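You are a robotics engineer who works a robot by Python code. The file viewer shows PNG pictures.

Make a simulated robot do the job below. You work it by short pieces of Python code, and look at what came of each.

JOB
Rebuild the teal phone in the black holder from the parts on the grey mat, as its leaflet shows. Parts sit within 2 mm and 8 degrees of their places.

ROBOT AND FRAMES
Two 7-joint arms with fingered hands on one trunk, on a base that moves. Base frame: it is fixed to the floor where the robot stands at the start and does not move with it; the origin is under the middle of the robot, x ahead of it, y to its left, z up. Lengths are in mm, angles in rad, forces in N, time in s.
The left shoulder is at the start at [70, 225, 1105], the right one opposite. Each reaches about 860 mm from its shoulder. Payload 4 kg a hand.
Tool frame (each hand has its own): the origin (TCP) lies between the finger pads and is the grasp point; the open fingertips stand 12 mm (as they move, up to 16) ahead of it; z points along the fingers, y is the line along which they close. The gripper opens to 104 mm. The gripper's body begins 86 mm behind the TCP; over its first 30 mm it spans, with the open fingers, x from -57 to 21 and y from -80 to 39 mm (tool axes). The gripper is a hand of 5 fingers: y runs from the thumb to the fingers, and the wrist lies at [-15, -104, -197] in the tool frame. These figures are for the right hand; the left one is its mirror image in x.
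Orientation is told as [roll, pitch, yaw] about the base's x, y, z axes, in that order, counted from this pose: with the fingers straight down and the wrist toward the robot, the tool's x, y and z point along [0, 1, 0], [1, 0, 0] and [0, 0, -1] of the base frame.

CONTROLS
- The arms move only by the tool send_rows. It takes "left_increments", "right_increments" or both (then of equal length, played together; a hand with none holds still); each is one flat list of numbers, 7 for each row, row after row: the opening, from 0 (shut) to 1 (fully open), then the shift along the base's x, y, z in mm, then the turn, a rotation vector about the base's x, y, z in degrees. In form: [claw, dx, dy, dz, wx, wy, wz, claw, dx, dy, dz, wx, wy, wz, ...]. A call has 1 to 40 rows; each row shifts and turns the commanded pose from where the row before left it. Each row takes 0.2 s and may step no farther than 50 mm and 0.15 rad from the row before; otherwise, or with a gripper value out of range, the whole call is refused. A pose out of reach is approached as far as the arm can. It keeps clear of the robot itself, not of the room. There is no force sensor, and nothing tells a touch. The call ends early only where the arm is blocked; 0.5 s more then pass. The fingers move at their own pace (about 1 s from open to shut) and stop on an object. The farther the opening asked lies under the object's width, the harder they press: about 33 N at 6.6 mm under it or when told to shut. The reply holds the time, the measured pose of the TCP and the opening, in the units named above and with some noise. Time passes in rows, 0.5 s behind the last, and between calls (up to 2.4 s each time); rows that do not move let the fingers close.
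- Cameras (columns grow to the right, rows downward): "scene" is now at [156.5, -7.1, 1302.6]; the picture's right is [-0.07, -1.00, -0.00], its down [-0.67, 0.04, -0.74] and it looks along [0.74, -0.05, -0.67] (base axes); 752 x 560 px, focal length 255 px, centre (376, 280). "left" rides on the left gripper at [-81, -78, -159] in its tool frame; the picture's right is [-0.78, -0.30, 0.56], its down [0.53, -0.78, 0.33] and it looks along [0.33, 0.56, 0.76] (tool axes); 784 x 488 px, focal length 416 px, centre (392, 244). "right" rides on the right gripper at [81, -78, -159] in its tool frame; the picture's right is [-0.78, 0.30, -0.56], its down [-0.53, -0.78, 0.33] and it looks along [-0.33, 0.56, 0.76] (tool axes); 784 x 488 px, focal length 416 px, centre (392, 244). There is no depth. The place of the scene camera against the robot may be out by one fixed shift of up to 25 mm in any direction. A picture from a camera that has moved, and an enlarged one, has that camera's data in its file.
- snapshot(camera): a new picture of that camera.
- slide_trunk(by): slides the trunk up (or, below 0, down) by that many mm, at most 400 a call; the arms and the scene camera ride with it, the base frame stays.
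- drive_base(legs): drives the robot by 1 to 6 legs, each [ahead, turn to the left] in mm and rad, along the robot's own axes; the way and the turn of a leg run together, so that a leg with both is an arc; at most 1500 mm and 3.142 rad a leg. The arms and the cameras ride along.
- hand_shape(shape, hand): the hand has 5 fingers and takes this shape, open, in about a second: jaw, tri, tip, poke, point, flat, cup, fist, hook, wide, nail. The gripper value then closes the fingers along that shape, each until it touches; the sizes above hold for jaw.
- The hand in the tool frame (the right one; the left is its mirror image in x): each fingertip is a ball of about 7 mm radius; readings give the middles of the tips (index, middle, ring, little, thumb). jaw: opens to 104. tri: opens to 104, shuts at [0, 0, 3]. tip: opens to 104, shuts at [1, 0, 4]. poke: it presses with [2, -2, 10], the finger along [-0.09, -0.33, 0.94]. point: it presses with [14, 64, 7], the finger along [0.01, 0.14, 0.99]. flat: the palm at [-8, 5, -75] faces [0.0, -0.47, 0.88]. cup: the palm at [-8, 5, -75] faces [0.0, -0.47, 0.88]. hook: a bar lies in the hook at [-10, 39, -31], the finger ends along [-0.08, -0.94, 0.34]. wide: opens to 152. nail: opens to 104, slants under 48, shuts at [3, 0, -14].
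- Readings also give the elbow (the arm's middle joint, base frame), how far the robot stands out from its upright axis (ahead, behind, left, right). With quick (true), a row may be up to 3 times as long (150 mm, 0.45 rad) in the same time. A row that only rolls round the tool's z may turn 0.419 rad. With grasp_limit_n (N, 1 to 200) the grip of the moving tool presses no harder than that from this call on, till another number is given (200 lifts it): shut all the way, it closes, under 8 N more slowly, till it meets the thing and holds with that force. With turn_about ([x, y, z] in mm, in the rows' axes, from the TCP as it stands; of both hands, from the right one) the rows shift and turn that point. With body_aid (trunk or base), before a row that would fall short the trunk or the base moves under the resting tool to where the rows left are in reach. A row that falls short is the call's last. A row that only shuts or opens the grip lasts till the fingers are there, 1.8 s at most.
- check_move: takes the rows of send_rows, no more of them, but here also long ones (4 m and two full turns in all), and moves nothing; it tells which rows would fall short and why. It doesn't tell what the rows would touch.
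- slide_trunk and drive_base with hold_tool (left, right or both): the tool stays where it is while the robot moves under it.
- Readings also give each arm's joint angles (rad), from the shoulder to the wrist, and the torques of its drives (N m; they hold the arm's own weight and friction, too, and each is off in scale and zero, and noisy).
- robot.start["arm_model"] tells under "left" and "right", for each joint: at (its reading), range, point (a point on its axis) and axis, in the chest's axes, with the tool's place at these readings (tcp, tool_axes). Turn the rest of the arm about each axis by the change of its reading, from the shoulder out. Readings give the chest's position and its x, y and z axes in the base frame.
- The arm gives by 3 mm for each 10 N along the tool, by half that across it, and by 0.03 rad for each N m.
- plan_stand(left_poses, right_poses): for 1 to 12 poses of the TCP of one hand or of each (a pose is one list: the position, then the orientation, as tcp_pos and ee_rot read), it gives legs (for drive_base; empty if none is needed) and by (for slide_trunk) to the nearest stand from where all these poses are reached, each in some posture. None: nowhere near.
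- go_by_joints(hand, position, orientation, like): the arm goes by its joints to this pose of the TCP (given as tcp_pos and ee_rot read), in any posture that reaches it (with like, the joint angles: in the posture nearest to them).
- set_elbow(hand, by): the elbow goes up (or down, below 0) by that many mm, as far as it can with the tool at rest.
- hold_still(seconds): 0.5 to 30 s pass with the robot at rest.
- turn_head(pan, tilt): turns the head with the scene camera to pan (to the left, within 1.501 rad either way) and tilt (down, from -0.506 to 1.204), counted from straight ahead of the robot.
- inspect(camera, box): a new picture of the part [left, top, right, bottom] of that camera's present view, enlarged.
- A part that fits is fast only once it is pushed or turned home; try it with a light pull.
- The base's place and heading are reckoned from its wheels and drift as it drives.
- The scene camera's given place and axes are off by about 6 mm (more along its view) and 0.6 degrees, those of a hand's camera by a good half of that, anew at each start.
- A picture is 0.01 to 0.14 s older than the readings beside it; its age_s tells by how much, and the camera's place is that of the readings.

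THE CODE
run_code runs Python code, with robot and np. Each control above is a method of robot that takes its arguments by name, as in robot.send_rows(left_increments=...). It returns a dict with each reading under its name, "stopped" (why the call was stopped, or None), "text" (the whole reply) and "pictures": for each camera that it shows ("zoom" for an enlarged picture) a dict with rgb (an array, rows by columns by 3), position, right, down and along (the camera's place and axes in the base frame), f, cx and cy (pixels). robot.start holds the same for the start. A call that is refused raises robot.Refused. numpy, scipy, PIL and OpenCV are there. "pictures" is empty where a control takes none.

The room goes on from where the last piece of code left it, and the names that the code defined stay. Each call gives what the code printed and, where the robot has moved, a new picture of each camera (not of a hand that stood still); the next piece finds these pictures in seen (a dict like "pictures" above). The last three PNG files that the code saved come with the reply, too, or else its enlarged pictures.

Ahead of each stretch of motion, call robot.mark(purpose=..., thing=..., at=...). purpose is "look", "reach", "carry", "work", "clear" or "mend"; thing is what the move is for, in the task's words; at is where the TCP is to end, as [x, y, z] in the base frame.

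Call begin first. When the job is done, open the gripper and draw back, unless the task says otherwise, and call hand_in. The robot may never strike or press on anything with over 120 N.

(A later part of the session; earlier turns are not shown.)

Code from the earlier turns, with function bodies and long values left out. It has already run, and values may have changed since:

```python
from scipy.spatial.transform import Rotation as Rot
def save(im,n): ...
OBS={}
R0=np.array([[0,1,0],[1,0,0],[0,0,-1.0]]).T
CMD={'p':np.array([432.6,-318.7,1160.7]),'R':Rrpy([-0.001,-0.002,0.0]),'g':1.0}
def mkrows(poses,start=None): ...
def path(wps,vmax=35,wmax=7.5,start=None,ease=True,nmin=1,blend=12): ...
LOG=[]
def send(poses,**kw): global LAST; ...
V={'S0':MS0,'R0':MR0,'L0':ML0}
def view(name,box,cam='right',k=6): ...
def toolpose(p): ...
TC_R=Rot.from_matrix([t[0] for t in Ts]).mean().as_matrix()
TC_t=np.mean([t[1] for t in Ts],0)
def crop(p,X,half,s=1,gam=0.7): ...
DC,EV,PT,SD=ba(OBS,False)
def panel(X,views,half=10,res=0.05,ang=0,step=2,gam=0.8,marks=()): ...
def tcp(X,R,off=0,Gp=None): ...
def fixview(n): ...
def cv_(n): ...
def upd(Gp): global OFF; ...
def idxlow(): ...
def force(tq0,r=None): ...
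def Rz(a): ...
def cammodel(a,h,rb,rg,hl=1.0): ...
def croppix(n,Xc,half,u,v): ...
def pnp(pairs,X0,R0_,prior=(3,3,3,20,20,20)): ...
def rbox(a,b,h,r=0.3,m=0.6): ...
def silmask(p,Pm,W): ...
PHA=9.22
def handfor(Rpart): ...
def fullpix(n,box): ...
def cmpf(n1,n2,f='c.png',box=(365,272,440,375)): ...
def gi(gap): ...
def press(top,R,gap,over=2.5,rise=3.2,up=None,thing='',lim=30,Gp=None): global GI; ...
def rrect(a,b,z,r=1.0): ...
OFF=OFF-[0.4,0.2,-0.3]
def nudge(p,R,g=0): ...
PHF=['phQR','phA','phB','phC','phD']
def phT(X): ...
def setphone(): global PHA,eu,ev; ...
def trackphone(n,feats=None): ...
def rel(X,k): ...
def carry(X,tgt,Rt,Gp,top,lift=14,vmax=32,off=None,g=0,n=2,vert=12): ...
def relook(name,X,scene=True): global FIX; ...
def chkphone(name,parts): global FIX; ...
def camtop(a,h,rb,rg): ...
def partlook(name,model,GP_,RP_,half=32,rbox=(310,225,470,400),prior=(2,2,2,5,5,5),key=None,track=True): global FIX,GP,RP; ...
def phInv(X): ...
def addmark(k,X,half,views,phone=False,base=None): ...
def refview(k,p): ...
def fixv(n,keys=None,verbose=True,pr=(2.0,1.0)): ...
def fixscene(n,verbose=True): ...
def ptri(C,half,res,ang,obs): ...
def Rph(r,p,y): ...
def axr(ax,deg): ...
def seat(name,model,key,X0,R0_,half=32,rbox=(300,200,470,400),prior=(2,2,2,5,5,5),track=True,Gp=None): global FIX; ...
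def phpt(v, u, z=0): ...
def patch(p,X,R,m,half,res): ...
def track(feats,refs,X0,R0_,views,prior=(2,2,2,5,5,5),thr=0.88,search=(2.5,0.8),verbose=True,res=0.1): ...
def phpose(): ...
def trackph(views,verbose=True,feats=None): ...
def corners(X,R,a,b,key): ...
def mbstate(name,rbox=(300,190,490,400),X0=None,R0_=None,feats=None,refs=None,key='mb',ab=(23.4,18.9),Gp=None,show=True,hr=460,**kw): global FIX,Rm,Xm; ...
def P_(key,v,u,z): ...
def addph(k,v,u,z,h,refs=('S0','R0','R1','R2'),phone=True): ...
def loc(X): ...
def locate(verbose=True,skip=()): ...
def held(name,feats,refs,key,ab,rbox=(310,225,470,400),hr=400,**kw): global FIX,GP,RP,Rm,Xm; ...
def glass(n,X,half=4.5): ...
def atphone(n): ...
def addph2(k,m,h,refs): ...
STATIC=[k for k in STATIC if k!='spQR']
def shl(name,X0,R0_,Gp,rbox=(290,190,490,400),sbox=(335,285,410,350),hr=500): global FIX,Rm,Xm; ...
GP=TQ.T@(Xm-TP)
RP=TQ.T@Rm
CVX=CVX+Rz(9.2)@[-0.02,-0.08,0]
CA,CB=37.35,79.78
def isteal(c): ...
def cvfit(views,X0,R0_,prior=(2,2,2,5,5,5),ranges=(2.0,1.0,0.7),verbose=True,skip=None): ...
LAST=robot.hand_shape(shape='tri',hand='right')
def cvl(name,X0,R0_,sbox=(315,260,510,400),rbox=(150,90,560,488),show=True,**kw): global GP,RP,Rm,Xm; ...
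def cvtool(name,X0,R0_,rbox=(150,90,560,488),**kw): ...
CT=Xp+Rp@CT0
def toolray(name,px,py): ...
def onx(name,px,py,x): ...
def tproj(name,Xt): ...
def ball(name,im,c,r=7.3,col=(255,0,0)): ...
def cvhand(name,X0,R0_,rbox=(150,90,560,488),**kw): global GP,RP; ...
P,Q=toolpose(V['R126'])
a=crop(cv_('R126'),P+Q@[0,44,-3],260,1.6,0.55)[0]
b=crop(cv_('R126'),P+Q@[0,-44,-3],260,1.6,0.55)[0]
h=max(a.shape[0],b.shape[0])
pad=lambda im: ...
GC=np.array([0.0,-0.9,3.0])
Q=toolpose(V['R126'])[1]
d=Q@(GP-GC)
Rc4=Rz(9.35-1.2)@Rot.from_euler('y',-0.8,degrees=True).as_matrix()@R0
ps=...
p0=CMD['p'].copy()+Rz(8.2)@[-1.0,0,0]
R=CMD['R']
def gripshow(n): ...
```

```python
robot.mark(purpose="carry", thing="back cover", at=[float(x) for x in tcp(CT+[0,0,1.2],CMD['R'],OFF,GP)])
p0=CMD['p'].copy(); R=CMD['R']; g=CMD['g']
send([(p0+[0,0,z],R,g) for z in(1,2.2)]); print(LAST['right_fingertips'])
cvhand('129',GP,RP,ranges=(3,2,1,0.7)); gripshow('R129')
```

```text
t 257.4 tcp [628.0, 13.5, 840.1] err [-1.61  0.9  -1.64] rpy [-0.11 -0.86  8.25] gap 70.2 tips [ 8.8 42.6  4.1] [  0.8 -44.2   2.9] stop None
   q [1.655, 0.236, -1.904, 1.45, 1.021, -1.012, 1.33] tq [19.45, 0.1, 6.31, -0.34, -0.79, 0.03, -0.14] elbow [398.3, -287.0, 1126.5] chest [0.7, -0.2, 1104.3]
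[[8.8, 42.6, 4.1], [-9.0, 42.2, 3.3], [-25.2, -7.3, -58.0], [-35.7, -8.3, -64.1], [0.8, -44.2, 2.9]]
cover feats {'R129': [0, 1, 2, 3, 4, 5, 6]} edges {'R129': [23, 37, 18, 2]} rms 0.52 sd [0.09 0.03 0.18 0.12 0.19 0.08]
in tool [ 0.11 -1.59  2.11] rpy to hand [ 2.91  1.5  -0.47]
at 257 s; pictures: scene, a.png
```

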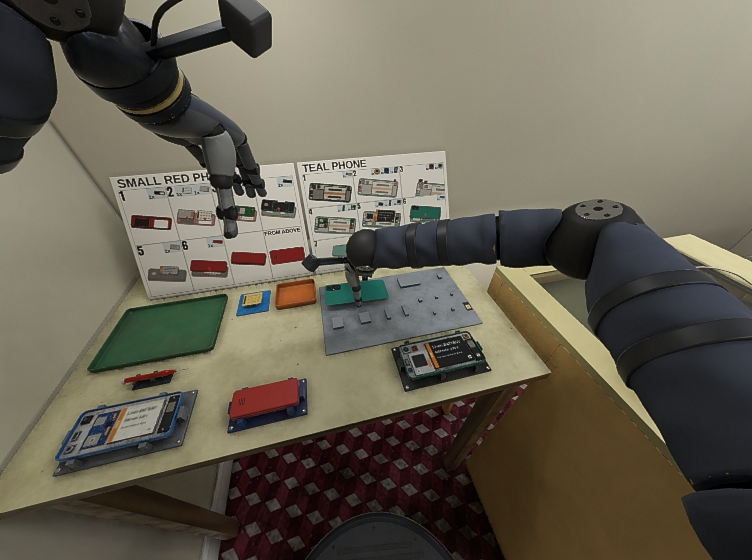

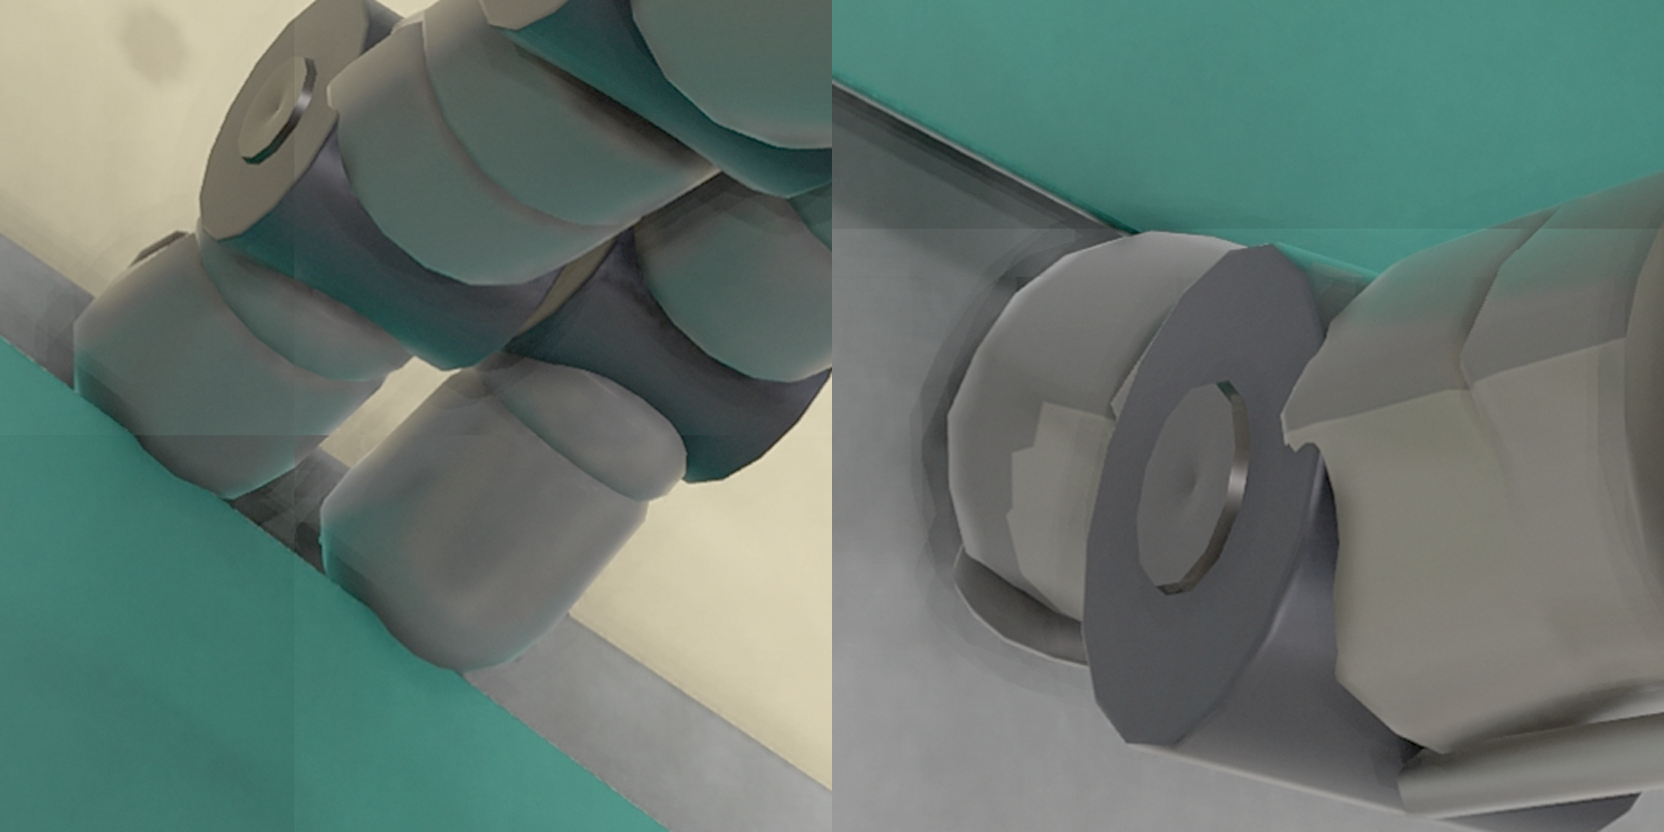

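```python
p0=CMD['p'].copy(); R=CMD['R']; g=CMD['g']
send([(p0+[0,0,z],R,g) for z in(1.5,3.5,5)]); print(LAST['right_fingertips'])
cvhand('130',GP,RP,ranges=(4,3,2,1,0.7)); gripshow('R130')
```

```text
t 258.5 tcp [629.7, 13.9, 845.7] err [ 0.09  1.3  -1.04] rpy [-0.11 -0.86  8.25] gap 72.4 tips [ 8.8 42.6  4.1] [ -0.2 -43.5   3. ] stop None
   q [1.662, 0.241, -1.897, 1.456, 1.028, -1.019, 1.325] tq [19.85, -0.02, 6.08, -0.27, -0.86, -0.02, -0.08] elbow [394.2, -283.8, 1125.2] chest [0.8, -0.1, 1104.3]
[[8.8, 42.6, 4.1], [-8.6, 42.0, 3.7], [-24.9, -6.7, -56.5], [-36.1, -7.7, -63.1], [-0.2, -43.5, 3.0]]
cover feats {'R130': [0, 1, 2, 3, 4, 5, 6]} edges {'R130': [23, 31, 18, 2]} rms 0.43 sd [0.09 0.03 0.19 0.12 0.2  0.08]
in tool [-0.03 -1.05  2.76] rpy to hand [ 4.73  1.46 -0.09]
at 258 s; pictures: scene, right, a.png
```

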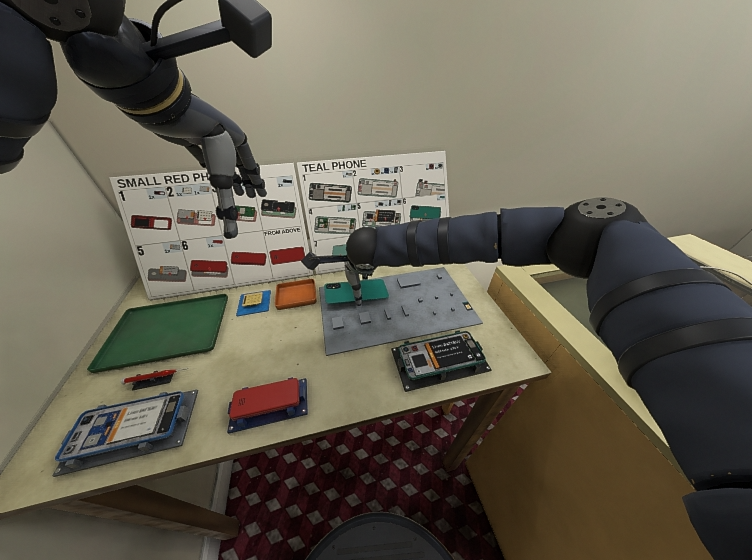

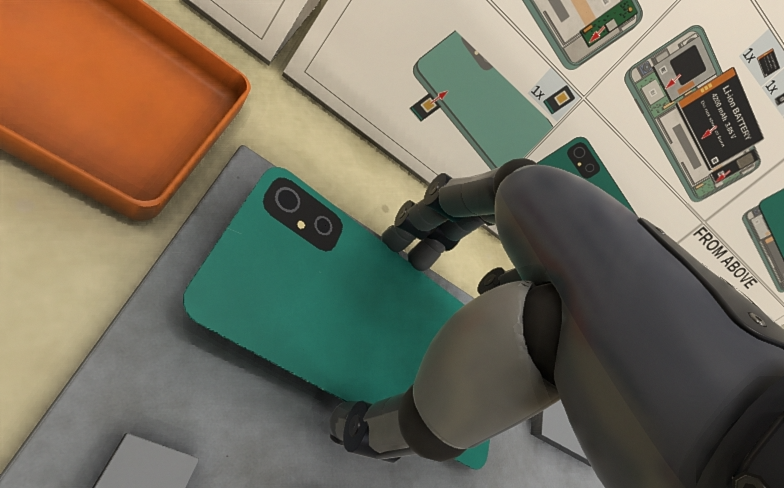

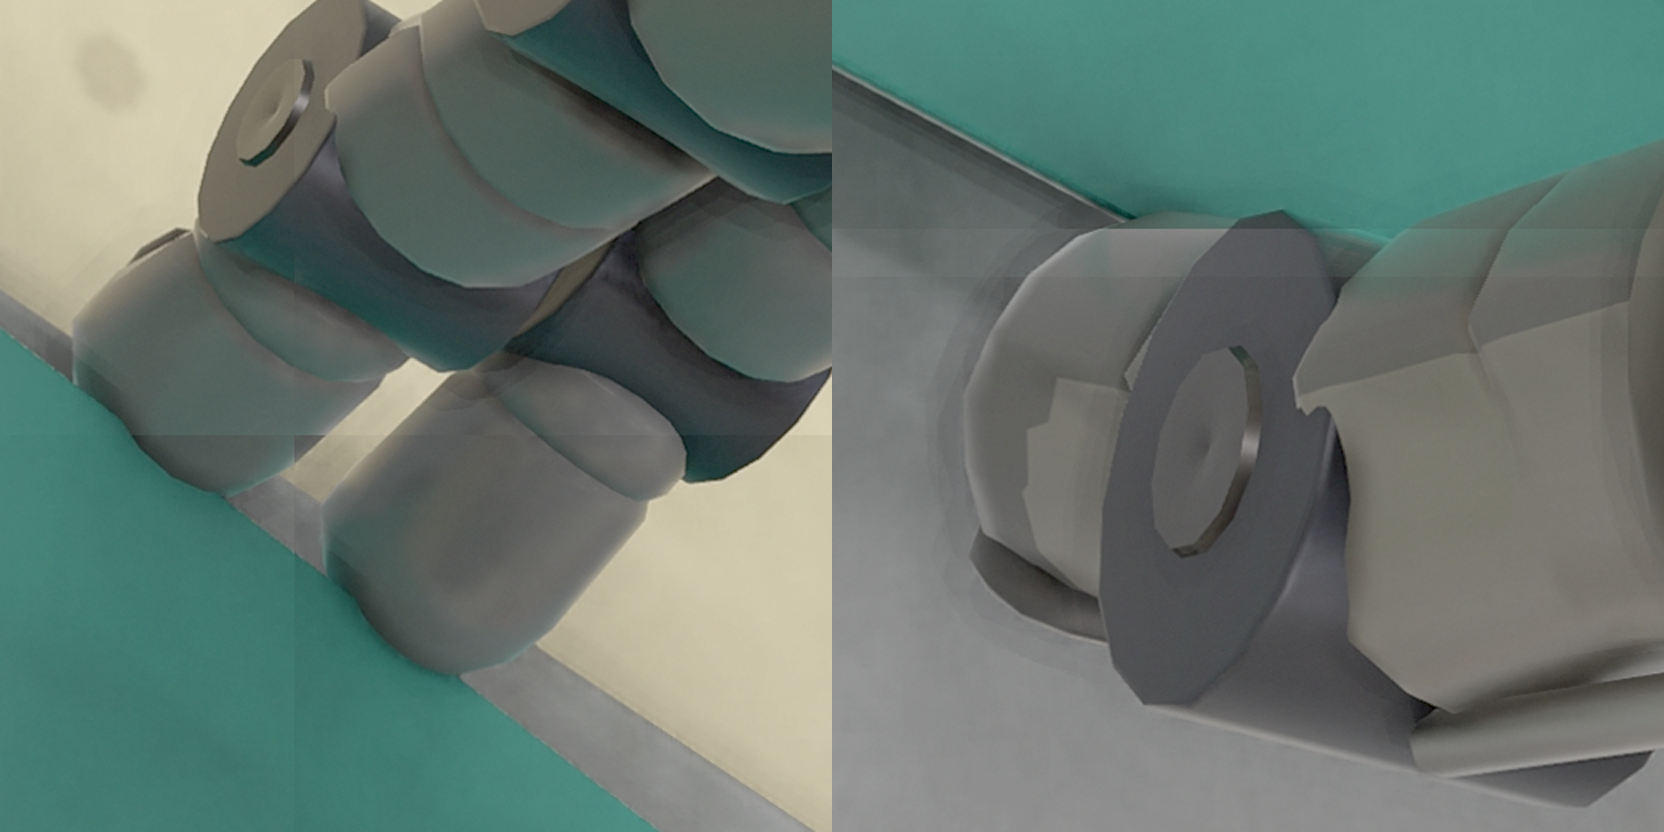

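```python
p0=CMD['p'].copy(); R=CMD['R']; g=CMD['g']
send([(p0+[0,0,0.5],R,g)],grasp_limit_n=200); print(LAST['right_fingertips'])
cvhand('131',GP,RP,ranges=(4,3,2,1,0.7)); gripshow('R131')
```

```text
t 259.2 tcp [629.8, 12.2, 845.2] err [ 0.19 -0.4  -2.04] rpy [-0.11 -0.86  8.25] gap 65.2 tips [ 8.1 39.7  3.6] [ -0.3 -38.6   2.9] stop None
   q [1.663, 0.241, -1.897, 1.456, 1.028, -1.019, 1.323] tq [18.94, -0.62, 6.22, -0.32, -0.81, 0.08, -0.11] elbow [391.1, -284.1, 1129.0] chest [0.7, -0.2, 1104.3]
[[8.1, 39.7, 3.6], [-8.5, 40.1, 3.4], [-25.4, -5.5, -62.7], [-35.8, -7.2, -68.2], [-0.3, -38.6, 2.9]]
cover feats {'R131': [0, 1, 2, 3, 4, 5, 6]} edges {'R131': [23, 31, 18, 1]} rms 0.4 sd [0.11 0.03 0.24 0.15 0.24 0.1 ]
in tool [ 0.87  2.1  10.21] rpy to hand [0.1  0.91 0.23]
at 259 s; pictures: scene, right, a.png
```

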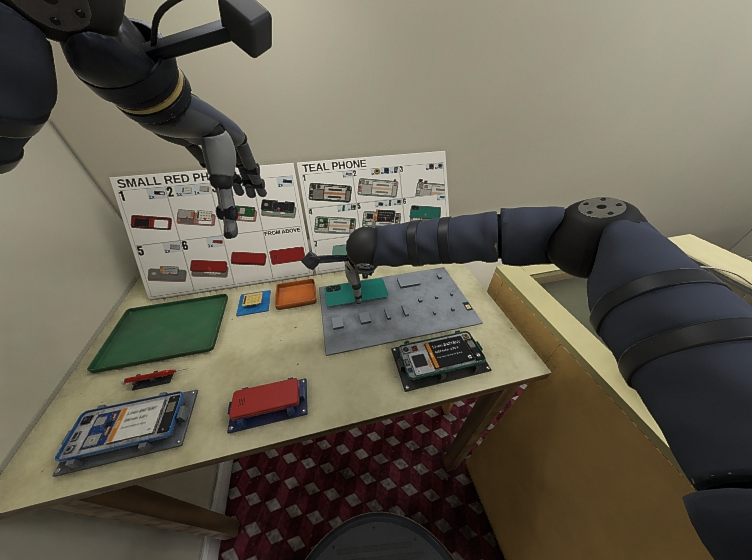

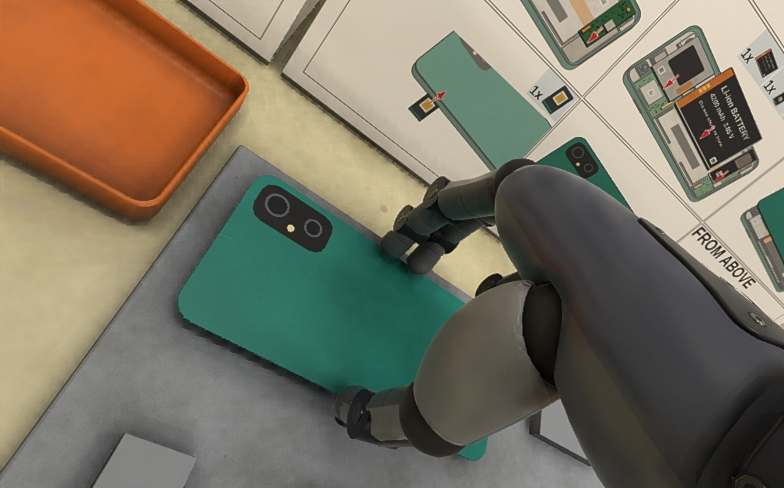

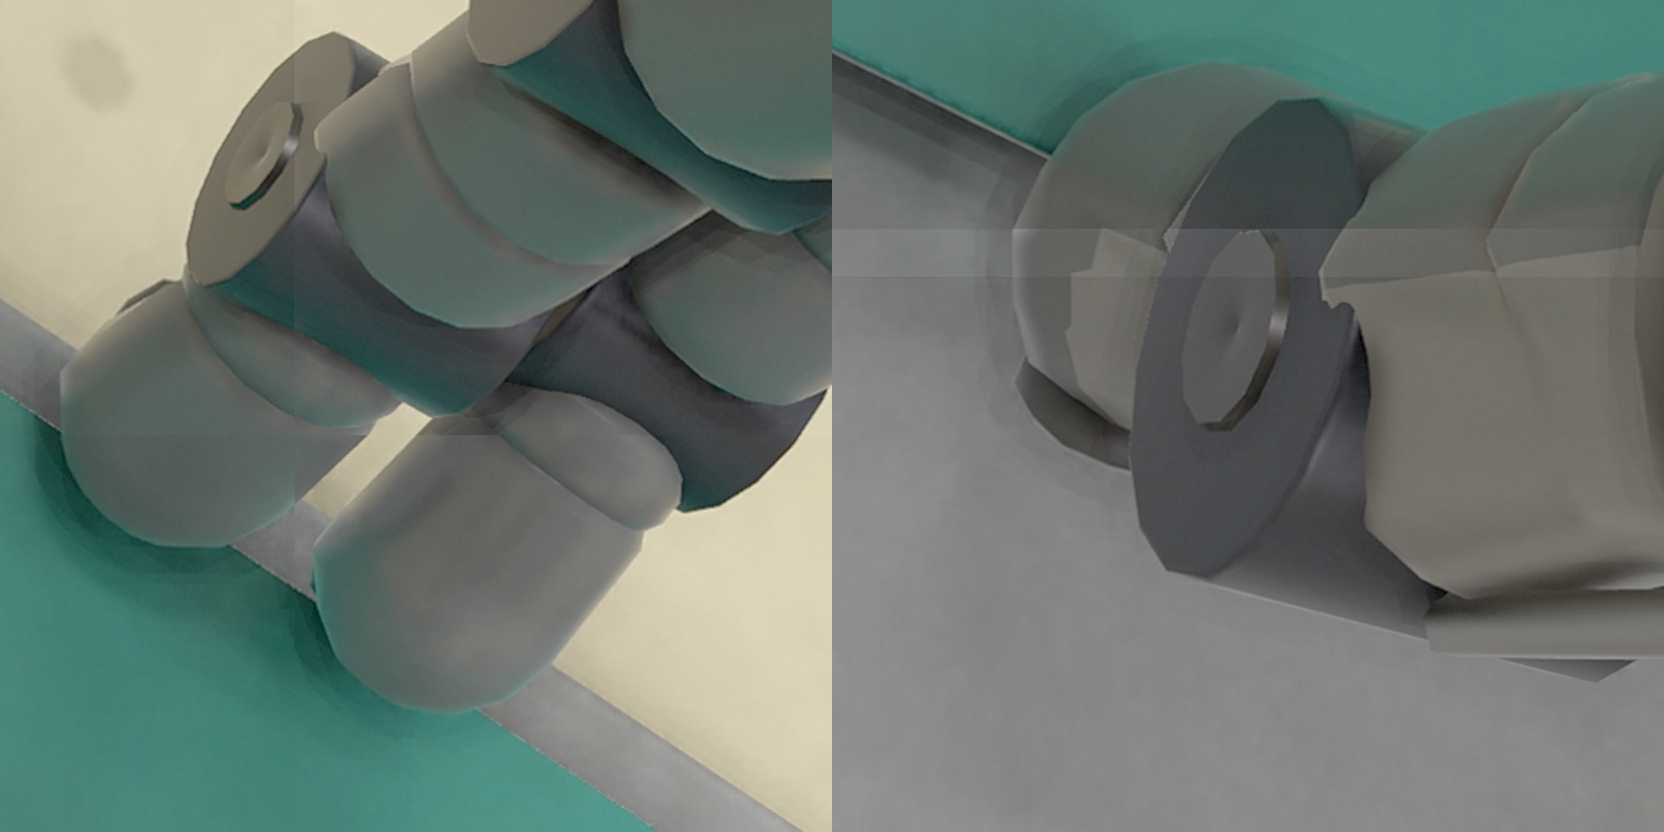

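```python
print(DC,TC_R,TC_t,{k:PT[k].round(1).tolist() for k in STATIC+PHF},{k:list(OBS[k]) for k in STATIC+PHF})
print(robot.start['left_tcp_pos'],robot.start['left_ee_rot'],LAST['left_tcp_pos'],LAST['left_ee_rot'])
FIX=STATIC; view('S131',[270,260,510,400],'scene'); fixscene('S131',True)
Xm,Rm=cvfit(['S131'],CVX+Rz(9.2)@[-2,-1,-0.2],Rz(8.4),prior=(3,3,0.05,0.05,0.05,3),ranges=(3,2,1)); print(Rz(9.2).T@(Xm-CVX),Rot.from_matrix(Rm).as_euler('xyz',degrees=True))
save(crop(cv_('S131'),CVX+Rz(9.2)@[0,70,0],330,2,0.8)[0],'a.png')
save((255*(V['R102']['rgb']/255.)**0.7).astype(np.uint8),'b.png')
```

```text
{'right': array([-0.  ,  0.  ,  0.  , -0.43, -0.59,  4.69]), 'left': array([ 0.  ,  0.  , -0.  , -0.59,  1.67, -7.03]), 'scene': array([ 0.01, -0.  ,  0.01,  2.29,  7.07, -1.23])} [[-0.78 -0.53 -0.33]
 [ 0.3  -0.78  0.56]
 [-0.56  0.33  0.76]] [  82.24  -78.56 -159.1 ] {'spot1': [700.0, 35.7, 821.9], 'spot2': [737.3, -113.5, 821.9], 'spot3': [701.2, -183.2, 826.8], 'spot4': [594.3, -115.5, 826.8], 'spot5': [504.9, 31.1, 826.8], 'spot6': [507.6, -141.4, 826.8], 'spot7': [519.6, 108.5, 821.9], 'spot8': [446.8, -280.2, 821.9], 'spot9': [428.9, -280.8, 821.9], 'sim': [562.3, -262.5, 828.2], 'spotA': [439.4, 135.9, 821.9], 'spotB': [535.3, 156.1, 821.9], 'spotC': [501.6, 183.0, 821.9], 'spotD': [572.6, 232.5, 821.9], 'scrNL': [371.9, -79.3, 829.0], 'post1': [381.1, -146.7, 845.7], 'post2': [392.6, -217.7, 845.7], 'scrNR': [398.9, -245.8, 829.0], 'phNL': [380.6, -86.0, 850.3], 'phNR': [406.2, -236.4, 850.3], 'phFR': [472.9, -225.1, 850.3], 'phFL': [447.3, -74.7, 850.3], 'pSil': [439.5, -86.3, 849.8], 'pRed': [442.7, -105.0, 849.6], 'pBlu': [395.7, -87.7, 849.5], 'pEar': [415.8, -83.9, 848.1]} {'spot1': ['S0', 'R0', 'L0', 'R1'], 'spot2': ['S0', 'R0', 'L0'], 'spot3': ['S0', 'R0',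 'L0', 'R1'], 'spot4': ['S0', 'R0', 'L0', 'R1'], 'spot5': ['S0', 'L0', 'R1'], 'spot6': ['S0', 'R1'], 'spot7': ['S0', 'L0', 'R1', 'R2'], 'spot8': ['S0', 'R0', 'R2'], 'spot9': ['S0', 'R0', 'R1', 'R2'], 'sim': ['S0', 'R0', 'R1', 'R2'], 'spotA': ['S0'], 'spotB': ['L0', 'S0'], 'spotC': ['L0', 'S0'], 'spotD': ['L0', 'S0'], 'scrNL': ['R1', 'R51', 'S0'], 'post1': ['S0', 'R1', 'R2'], 'post2': ['S0', 'R0', 'R1', 'R2'], 'scrNR': ['S0', 'R0', 'R1', 'R2'], 'phNL': ['S0', 'R1', 'R2'], 'phNR': ['S0', 'R0', 'R1', 'R2'], 'phFR': ['S0', 'R0', 'R1', 'R2'], 'phFL': ['S0', 'R1', 'R2'], 'pSil': ['R51', 'R75b', 'S69', 'S0'], 'pRed': ['R51', 'R75b', 'S69', 'S0'], 'pBlu': ['R51', 'R68', 'R75b', 'S69', 'S0'], 'pEar': ['R51', 'R68', 'R75b', 'S69', 'S0']}
[487.9, 146.7, 1141.8] [0.0, 0.0, 0.001] [488.4, 145.5, 1141.1] [0.0, 0.002, 0.001]
S131 marks ['spot3', 'spot4', 'spot5', 'spot6', 'spot7', 'spot8', 'spot9', 'sim', 'spotA', 'spotB', 'spotC', 'scrNR'] x [ 0.07  0.27 -0.18 -0.26  0.06 -0.05] rms 0.48
cover feats {'S131': [0, 1, 2, 3, 4, 5, 6]} edges {'S131': [41, 36, 18, 18]} rms 0.2 sd [0.1  0.06 0.05 0.05 0.05 0.1 ]
[-2.28 -1.03 -0.2 ] [0.01 0.01 8.27]
at 259 s; pictures: a.png, b.png
```

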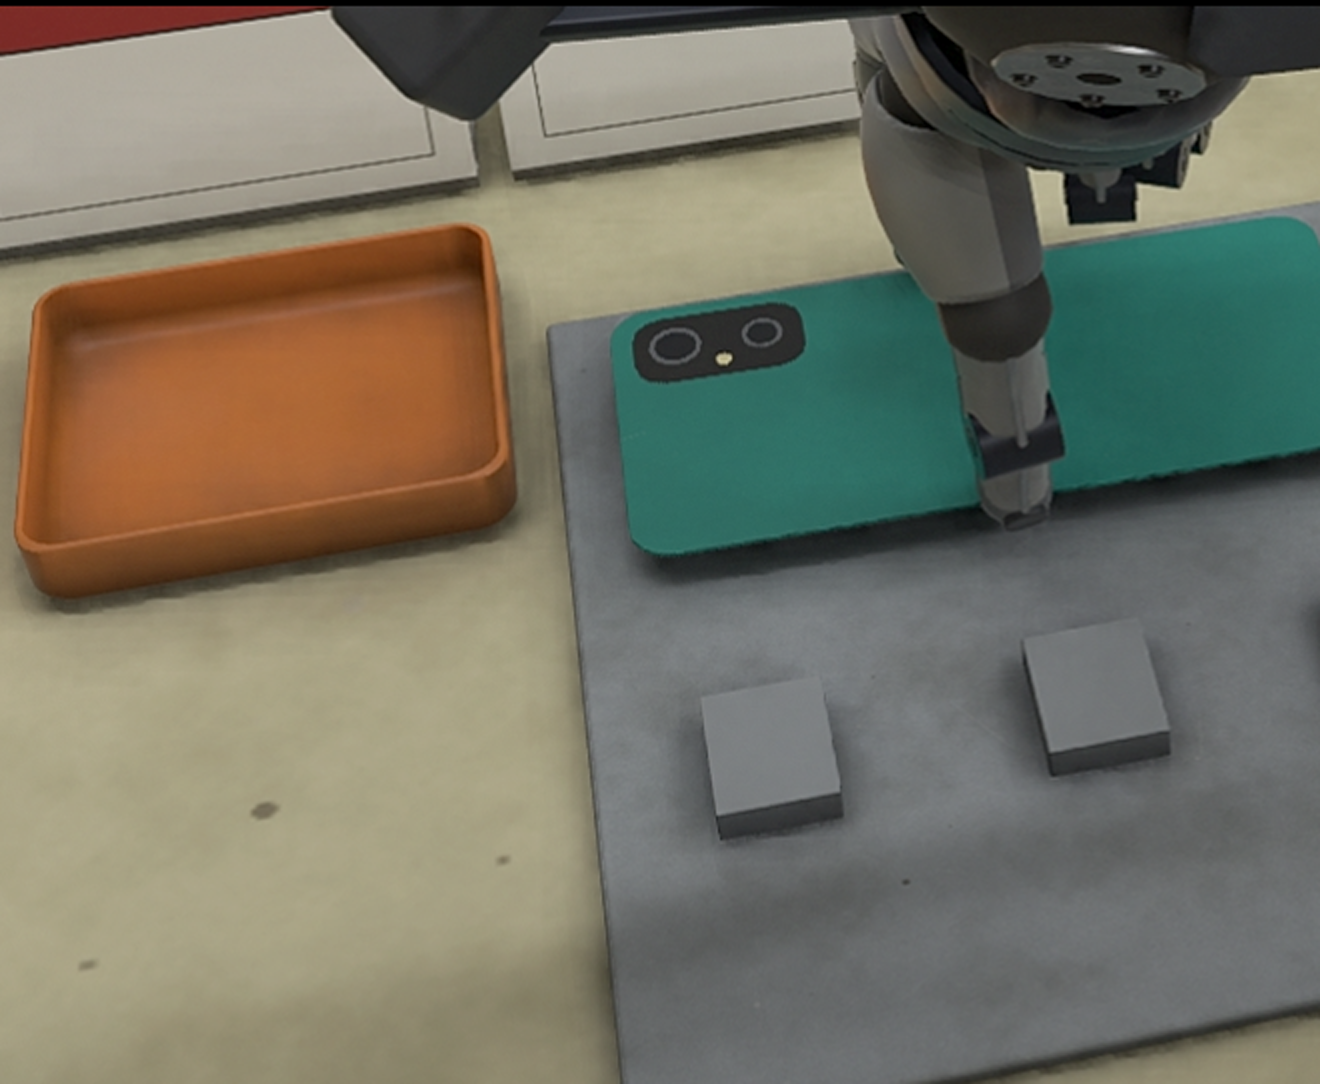

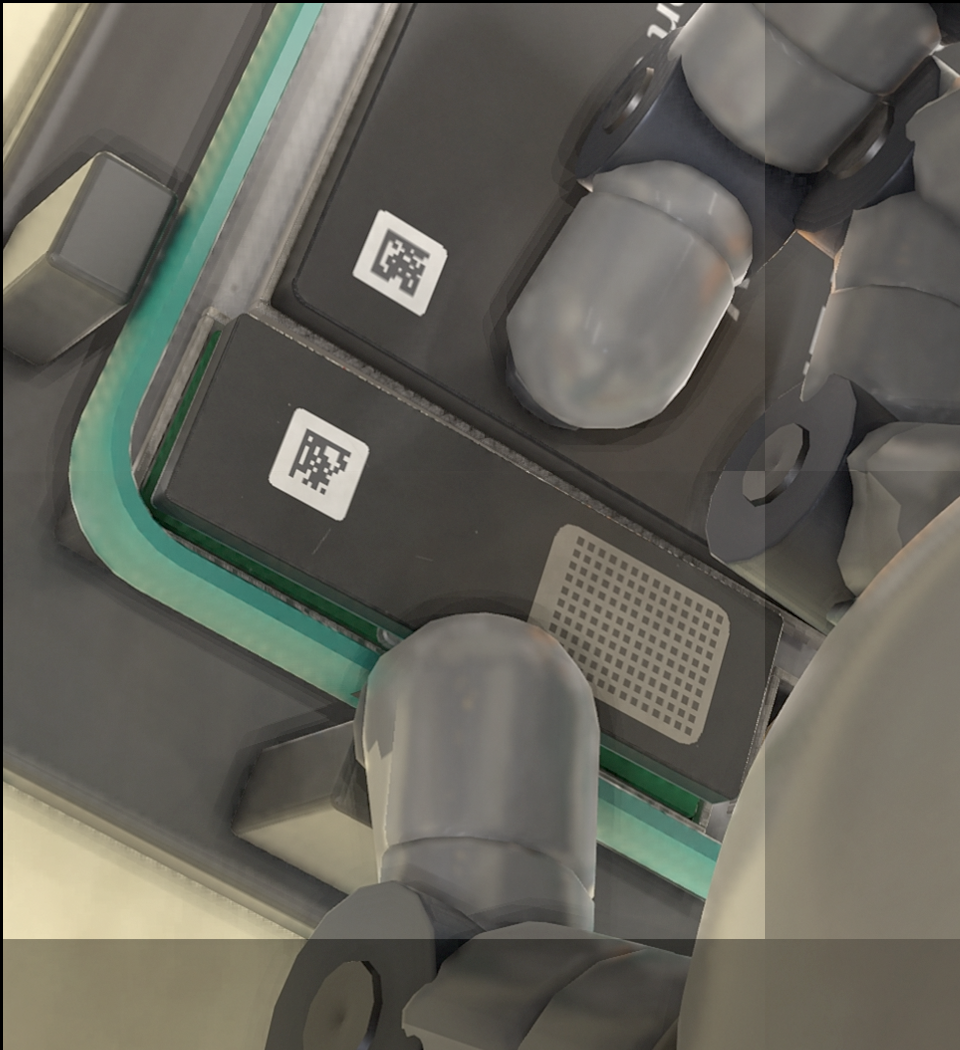

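```python
rows=[panel(np.r_[(CVX+Rz(9.2)@[0,112,0])[:2],z],['S131','L0','R118','R117'],(50,22),0.16,9.2,step=10) for z in(840,846)]
save(np.vstack(rows),'a.png')
for x in(11.5,12.5,13.5): print('thumb IP gap17',onx('R102',338,1015,x))
for x in(10,11,12): print('index DIP gap17',onx('R102',628,98,x))
im=(255*(V['R108']['rgb']/255.)**0.6).astype(np.uint8); save(im,'b.png'); print(im.shape)
```

```text
thumb IP gap17 [ 11.5  -38.91 -23.44]
thumb IP gap17 [ 12.5  -39.44 -25.33]
thumb IP gap17 [ 13.5  -39.96 -27.22]
index DIP gap17 [ 10.    32.62 -18.38]
index DIP gap17 [ 11.    31.11 -20.3 ]
index DIP gap17 [ 12.    29.59 -22.22]
(1260, 1200, 3)
at 259 s; pictures: a.png, b.png
```

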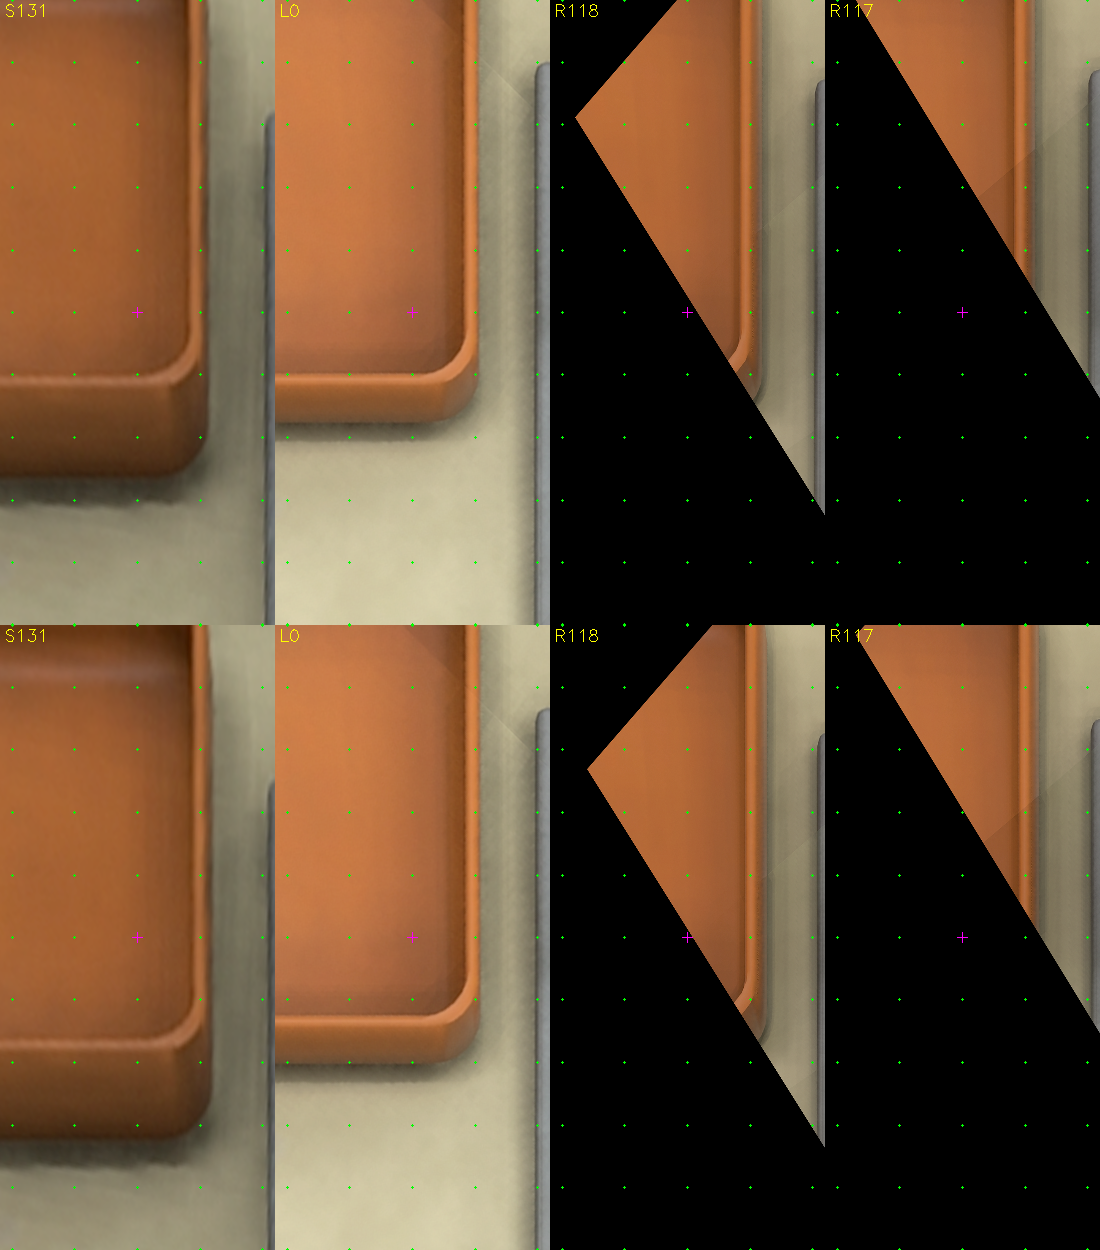

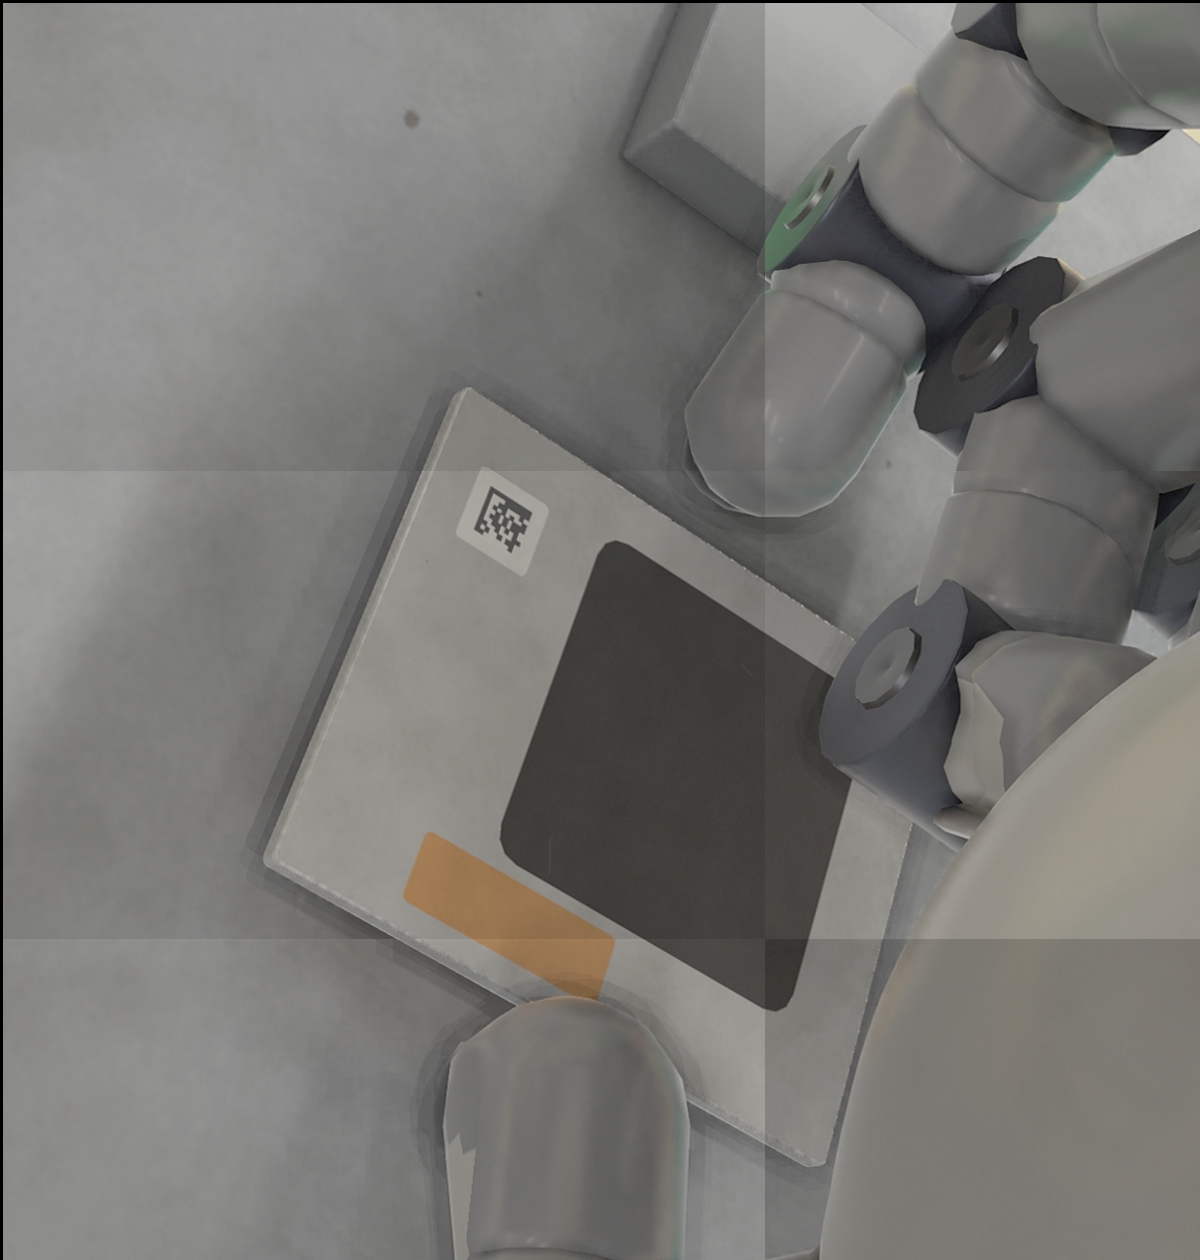

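```python
CML=dict(p=np.array([487.9,146.7,1141.8]),R=R0.copy(),g=1.0)
def RH(yaw,pitch=0,roll=0): return Rz(yaw)@Rot.from_euler('xy',[roll,pitch],degrees=True).as_matrix()@R0
MX=np.diag([-1.,1,1])
GAP=24; PIT=-6.0
GN=np.array([4.0,-(GAP/2+3.9),-9.4]); GNL=MX@GN      # the groove between thumb nail and pad
def ends(X,R,out=0,dz=0,offR=0,offL=0):
    """hand poses for the cover at (X,R), each thumb standing `out` outside its seat"""
    Rr=R@RH(90,PIT); Rl=R@RH(-90,PIT)
    return (tcp(X+R@[0,CB+out,dz],Rl,offL,GNL),Rl,GAP/104),(tcp(X+R@[0,-CB-out,dz],Rr,offR,GN),Rr,GAP/104)
def check2(L,Rr,sl=None,sr=None): return robot.check_move(left_increments=mkrows(L,sl or CML),right_increments=mkrows(Rr,sr))['text']
X1=CVX+Rz(9.2)@[-1.0,-22,0]; R1_=Rz(PHA)
hl,hr_=ends(X1,R1_,4,32); gl,gr=ends(X1,R1_,0,0); ul,ur=ends(X1,R1_,-2,28); tl,tr=ends(CT,R1_,-2,14); pl,pr=ends(CT,R1_,-2,1.2)
print(hl[0],hr_[0],pl[0],pr[0])
print('index - thumb height',(gr[1]@gi(GAP))[2]-(gr[1]@np.array([4.5,-(GAP/2+4.8),-8.8]))[2])
print(check2([(CML['p'],R0,1.0),(hl[0]+[0,40,60],hl[1],0.3),hl,gl,ul,tl,pl],[(CMD['p']+[0,0,25],CMD['R'],0.8),hr_,hr_,gr,ur,tr,pr]))
def onxfull(name,px,py,x):
    v=V[name]; l=392-v['cx']/6; t=244-v['cy']/6; return onx(name,(px-l)*6,(py-t)*6,x)
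for x in(11,12,13): print('PIP gap41',onxfull('R108',463,181,x),'DIP',onx('R108',808,200,x))
```

```text
[628.6   59.37 859.31] [651.09 -72.7  859.31] [420.33 -94.86 843.85] [ 440.8  -215.1   843.85]
index - thumb height 3.8364949007879936
every row is in reach
left fingertips at the last pose, as now bent (base frame): [[424.0, -154.0, 846.0], [441.0, -152.0, 845.0], [458.0, -150.0, 849.0], [472.0, -143.0, 868.0], [410.0, -38.0, 835.0]]
right fingertips at the last pose, as now bent (base frame): [[426.0, -176.0, 843.0], [442.0, -173.0, 844.0], [468.0, -222.0, 903.0], [479.0, -222.0, 909.0], [447.0, -252.0, 835.0]]
PIP gap41 [ 11.    53.89 -45.12] DIP [ 11.    39.99 -23.96]
PIP gap41 [ 12.    52.05 -46.69] DIP [ 12.    38.35 -25.83]
PIP gap41 [ 13.    50.21 -48.26] DIP [ 13.   36.7 -27.7]
at 259 s; pictures: scene
```

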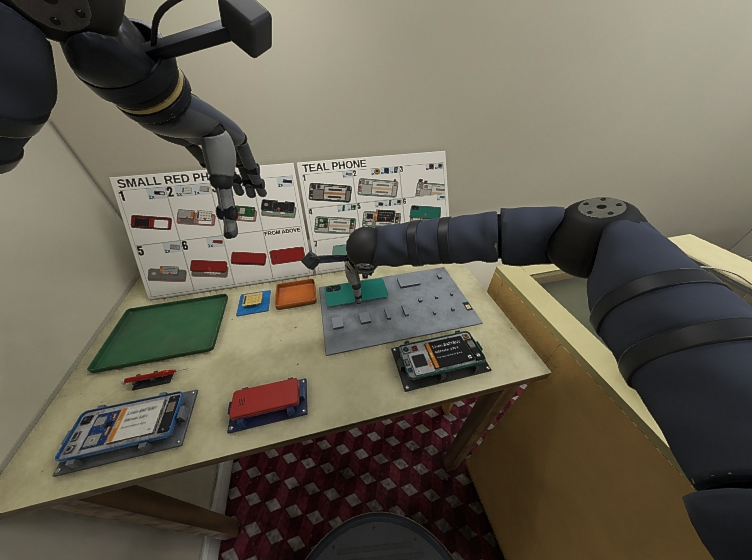

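```python
GC=np.array([0.5,-1.0,2.7])
Q=toolpose(V['R131'])[1]; d=Q@(GP-GC); d[2]+=0.3; print(d)
p0=CMD['p'].copy(); R=CMD['R']; Rn=Rz(PHA-8.27)@R; sl=X1-Xm; sl[2]=0; print(sl)
robot.mark(purpose="mend", thing="back cover", at=[float(x) for x in p0+d+sl])
ps=[(p0+[0,0,1.0],R,84/104),(p0+d*[0.8,0.8,0.25],R,84/104),(p0+d*[1,1,0.7],R,84/104),(p0+d,R,84/104),(p0+d,R,0)]
st=dict(p=p0+d,R=R,g=0)
ps+=path([(p0+d+sl,Rn,0)],vmax=7,start=st)
ps+=[(p0+d+sl,Rn,0),(p0+d+sl,Rn,86/104)]
send(ps,grasp_limit_n=3)
FIX=STATIC; view('S132',[300,260,510,400],'scene'); fixscene('S132',False)
cvhand('132',GC,R0.T,ranges=(4,3,2,1,0.7))
Xm,Rm=cvfit(['S132'],X1-[0,0,0.2],R1_,prior=(3,3,0.05,0.05,0.05,3),ranges=(3,2,1)); print(Rz(9.2).T@(Xm-CVX),Rot.from_matrix(Rm).as_euler('xyz',degrees=True))
save(crop(cv_('S132'),Xm,300,2,0.8)[0],'a.png')
```

```text
[ 3.14  0.81 -7.16]
[  4.62 -20.5    0.  ]
t 263.4 tcp [637.9, -6.1, 837.7] err [ 0.54  0.99 -2.38] rpy [-0.06 -0.92  9.4 ] gap 85.4 tips [ 9.2 50.   4.1] [ -0.2 -52.8   3.3] stop None
   q [1.662, 0.284, -1.916, 1.457, 1.033, -0.967, 1.278] tq [19.36, -0.5, 6.32, -0.35, -0.74, 0.08, -0.11] elbow [391.8, -300.4, 1125.0] chest [0.6, -0.7, 1101.5]
cover feats {'R132': [0, 1, 2, 3, 4, 5, 6]} edges {'R132': [30, 37, 18, 2]} rms 0.47 sd [0.09 0.03 0.18 0.12 0.2  0.08]
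in tool [ 0.3  -0.46  2.79] rpy to hand [-0.07  0.86 -0.25]
cover feats {'S132': [0, 1, 2, 3, 4, 5, 6]} edges {'S132': [39, 29, 18, 18]} rms 0.21 sd [0.11 0.05 0.05 0.05 0.05 0.11]
[ -0.37 -21.85  -0.2 ] [0.01 0.01 9.08]
at 263 s; pictures: scene, right, a.png
```

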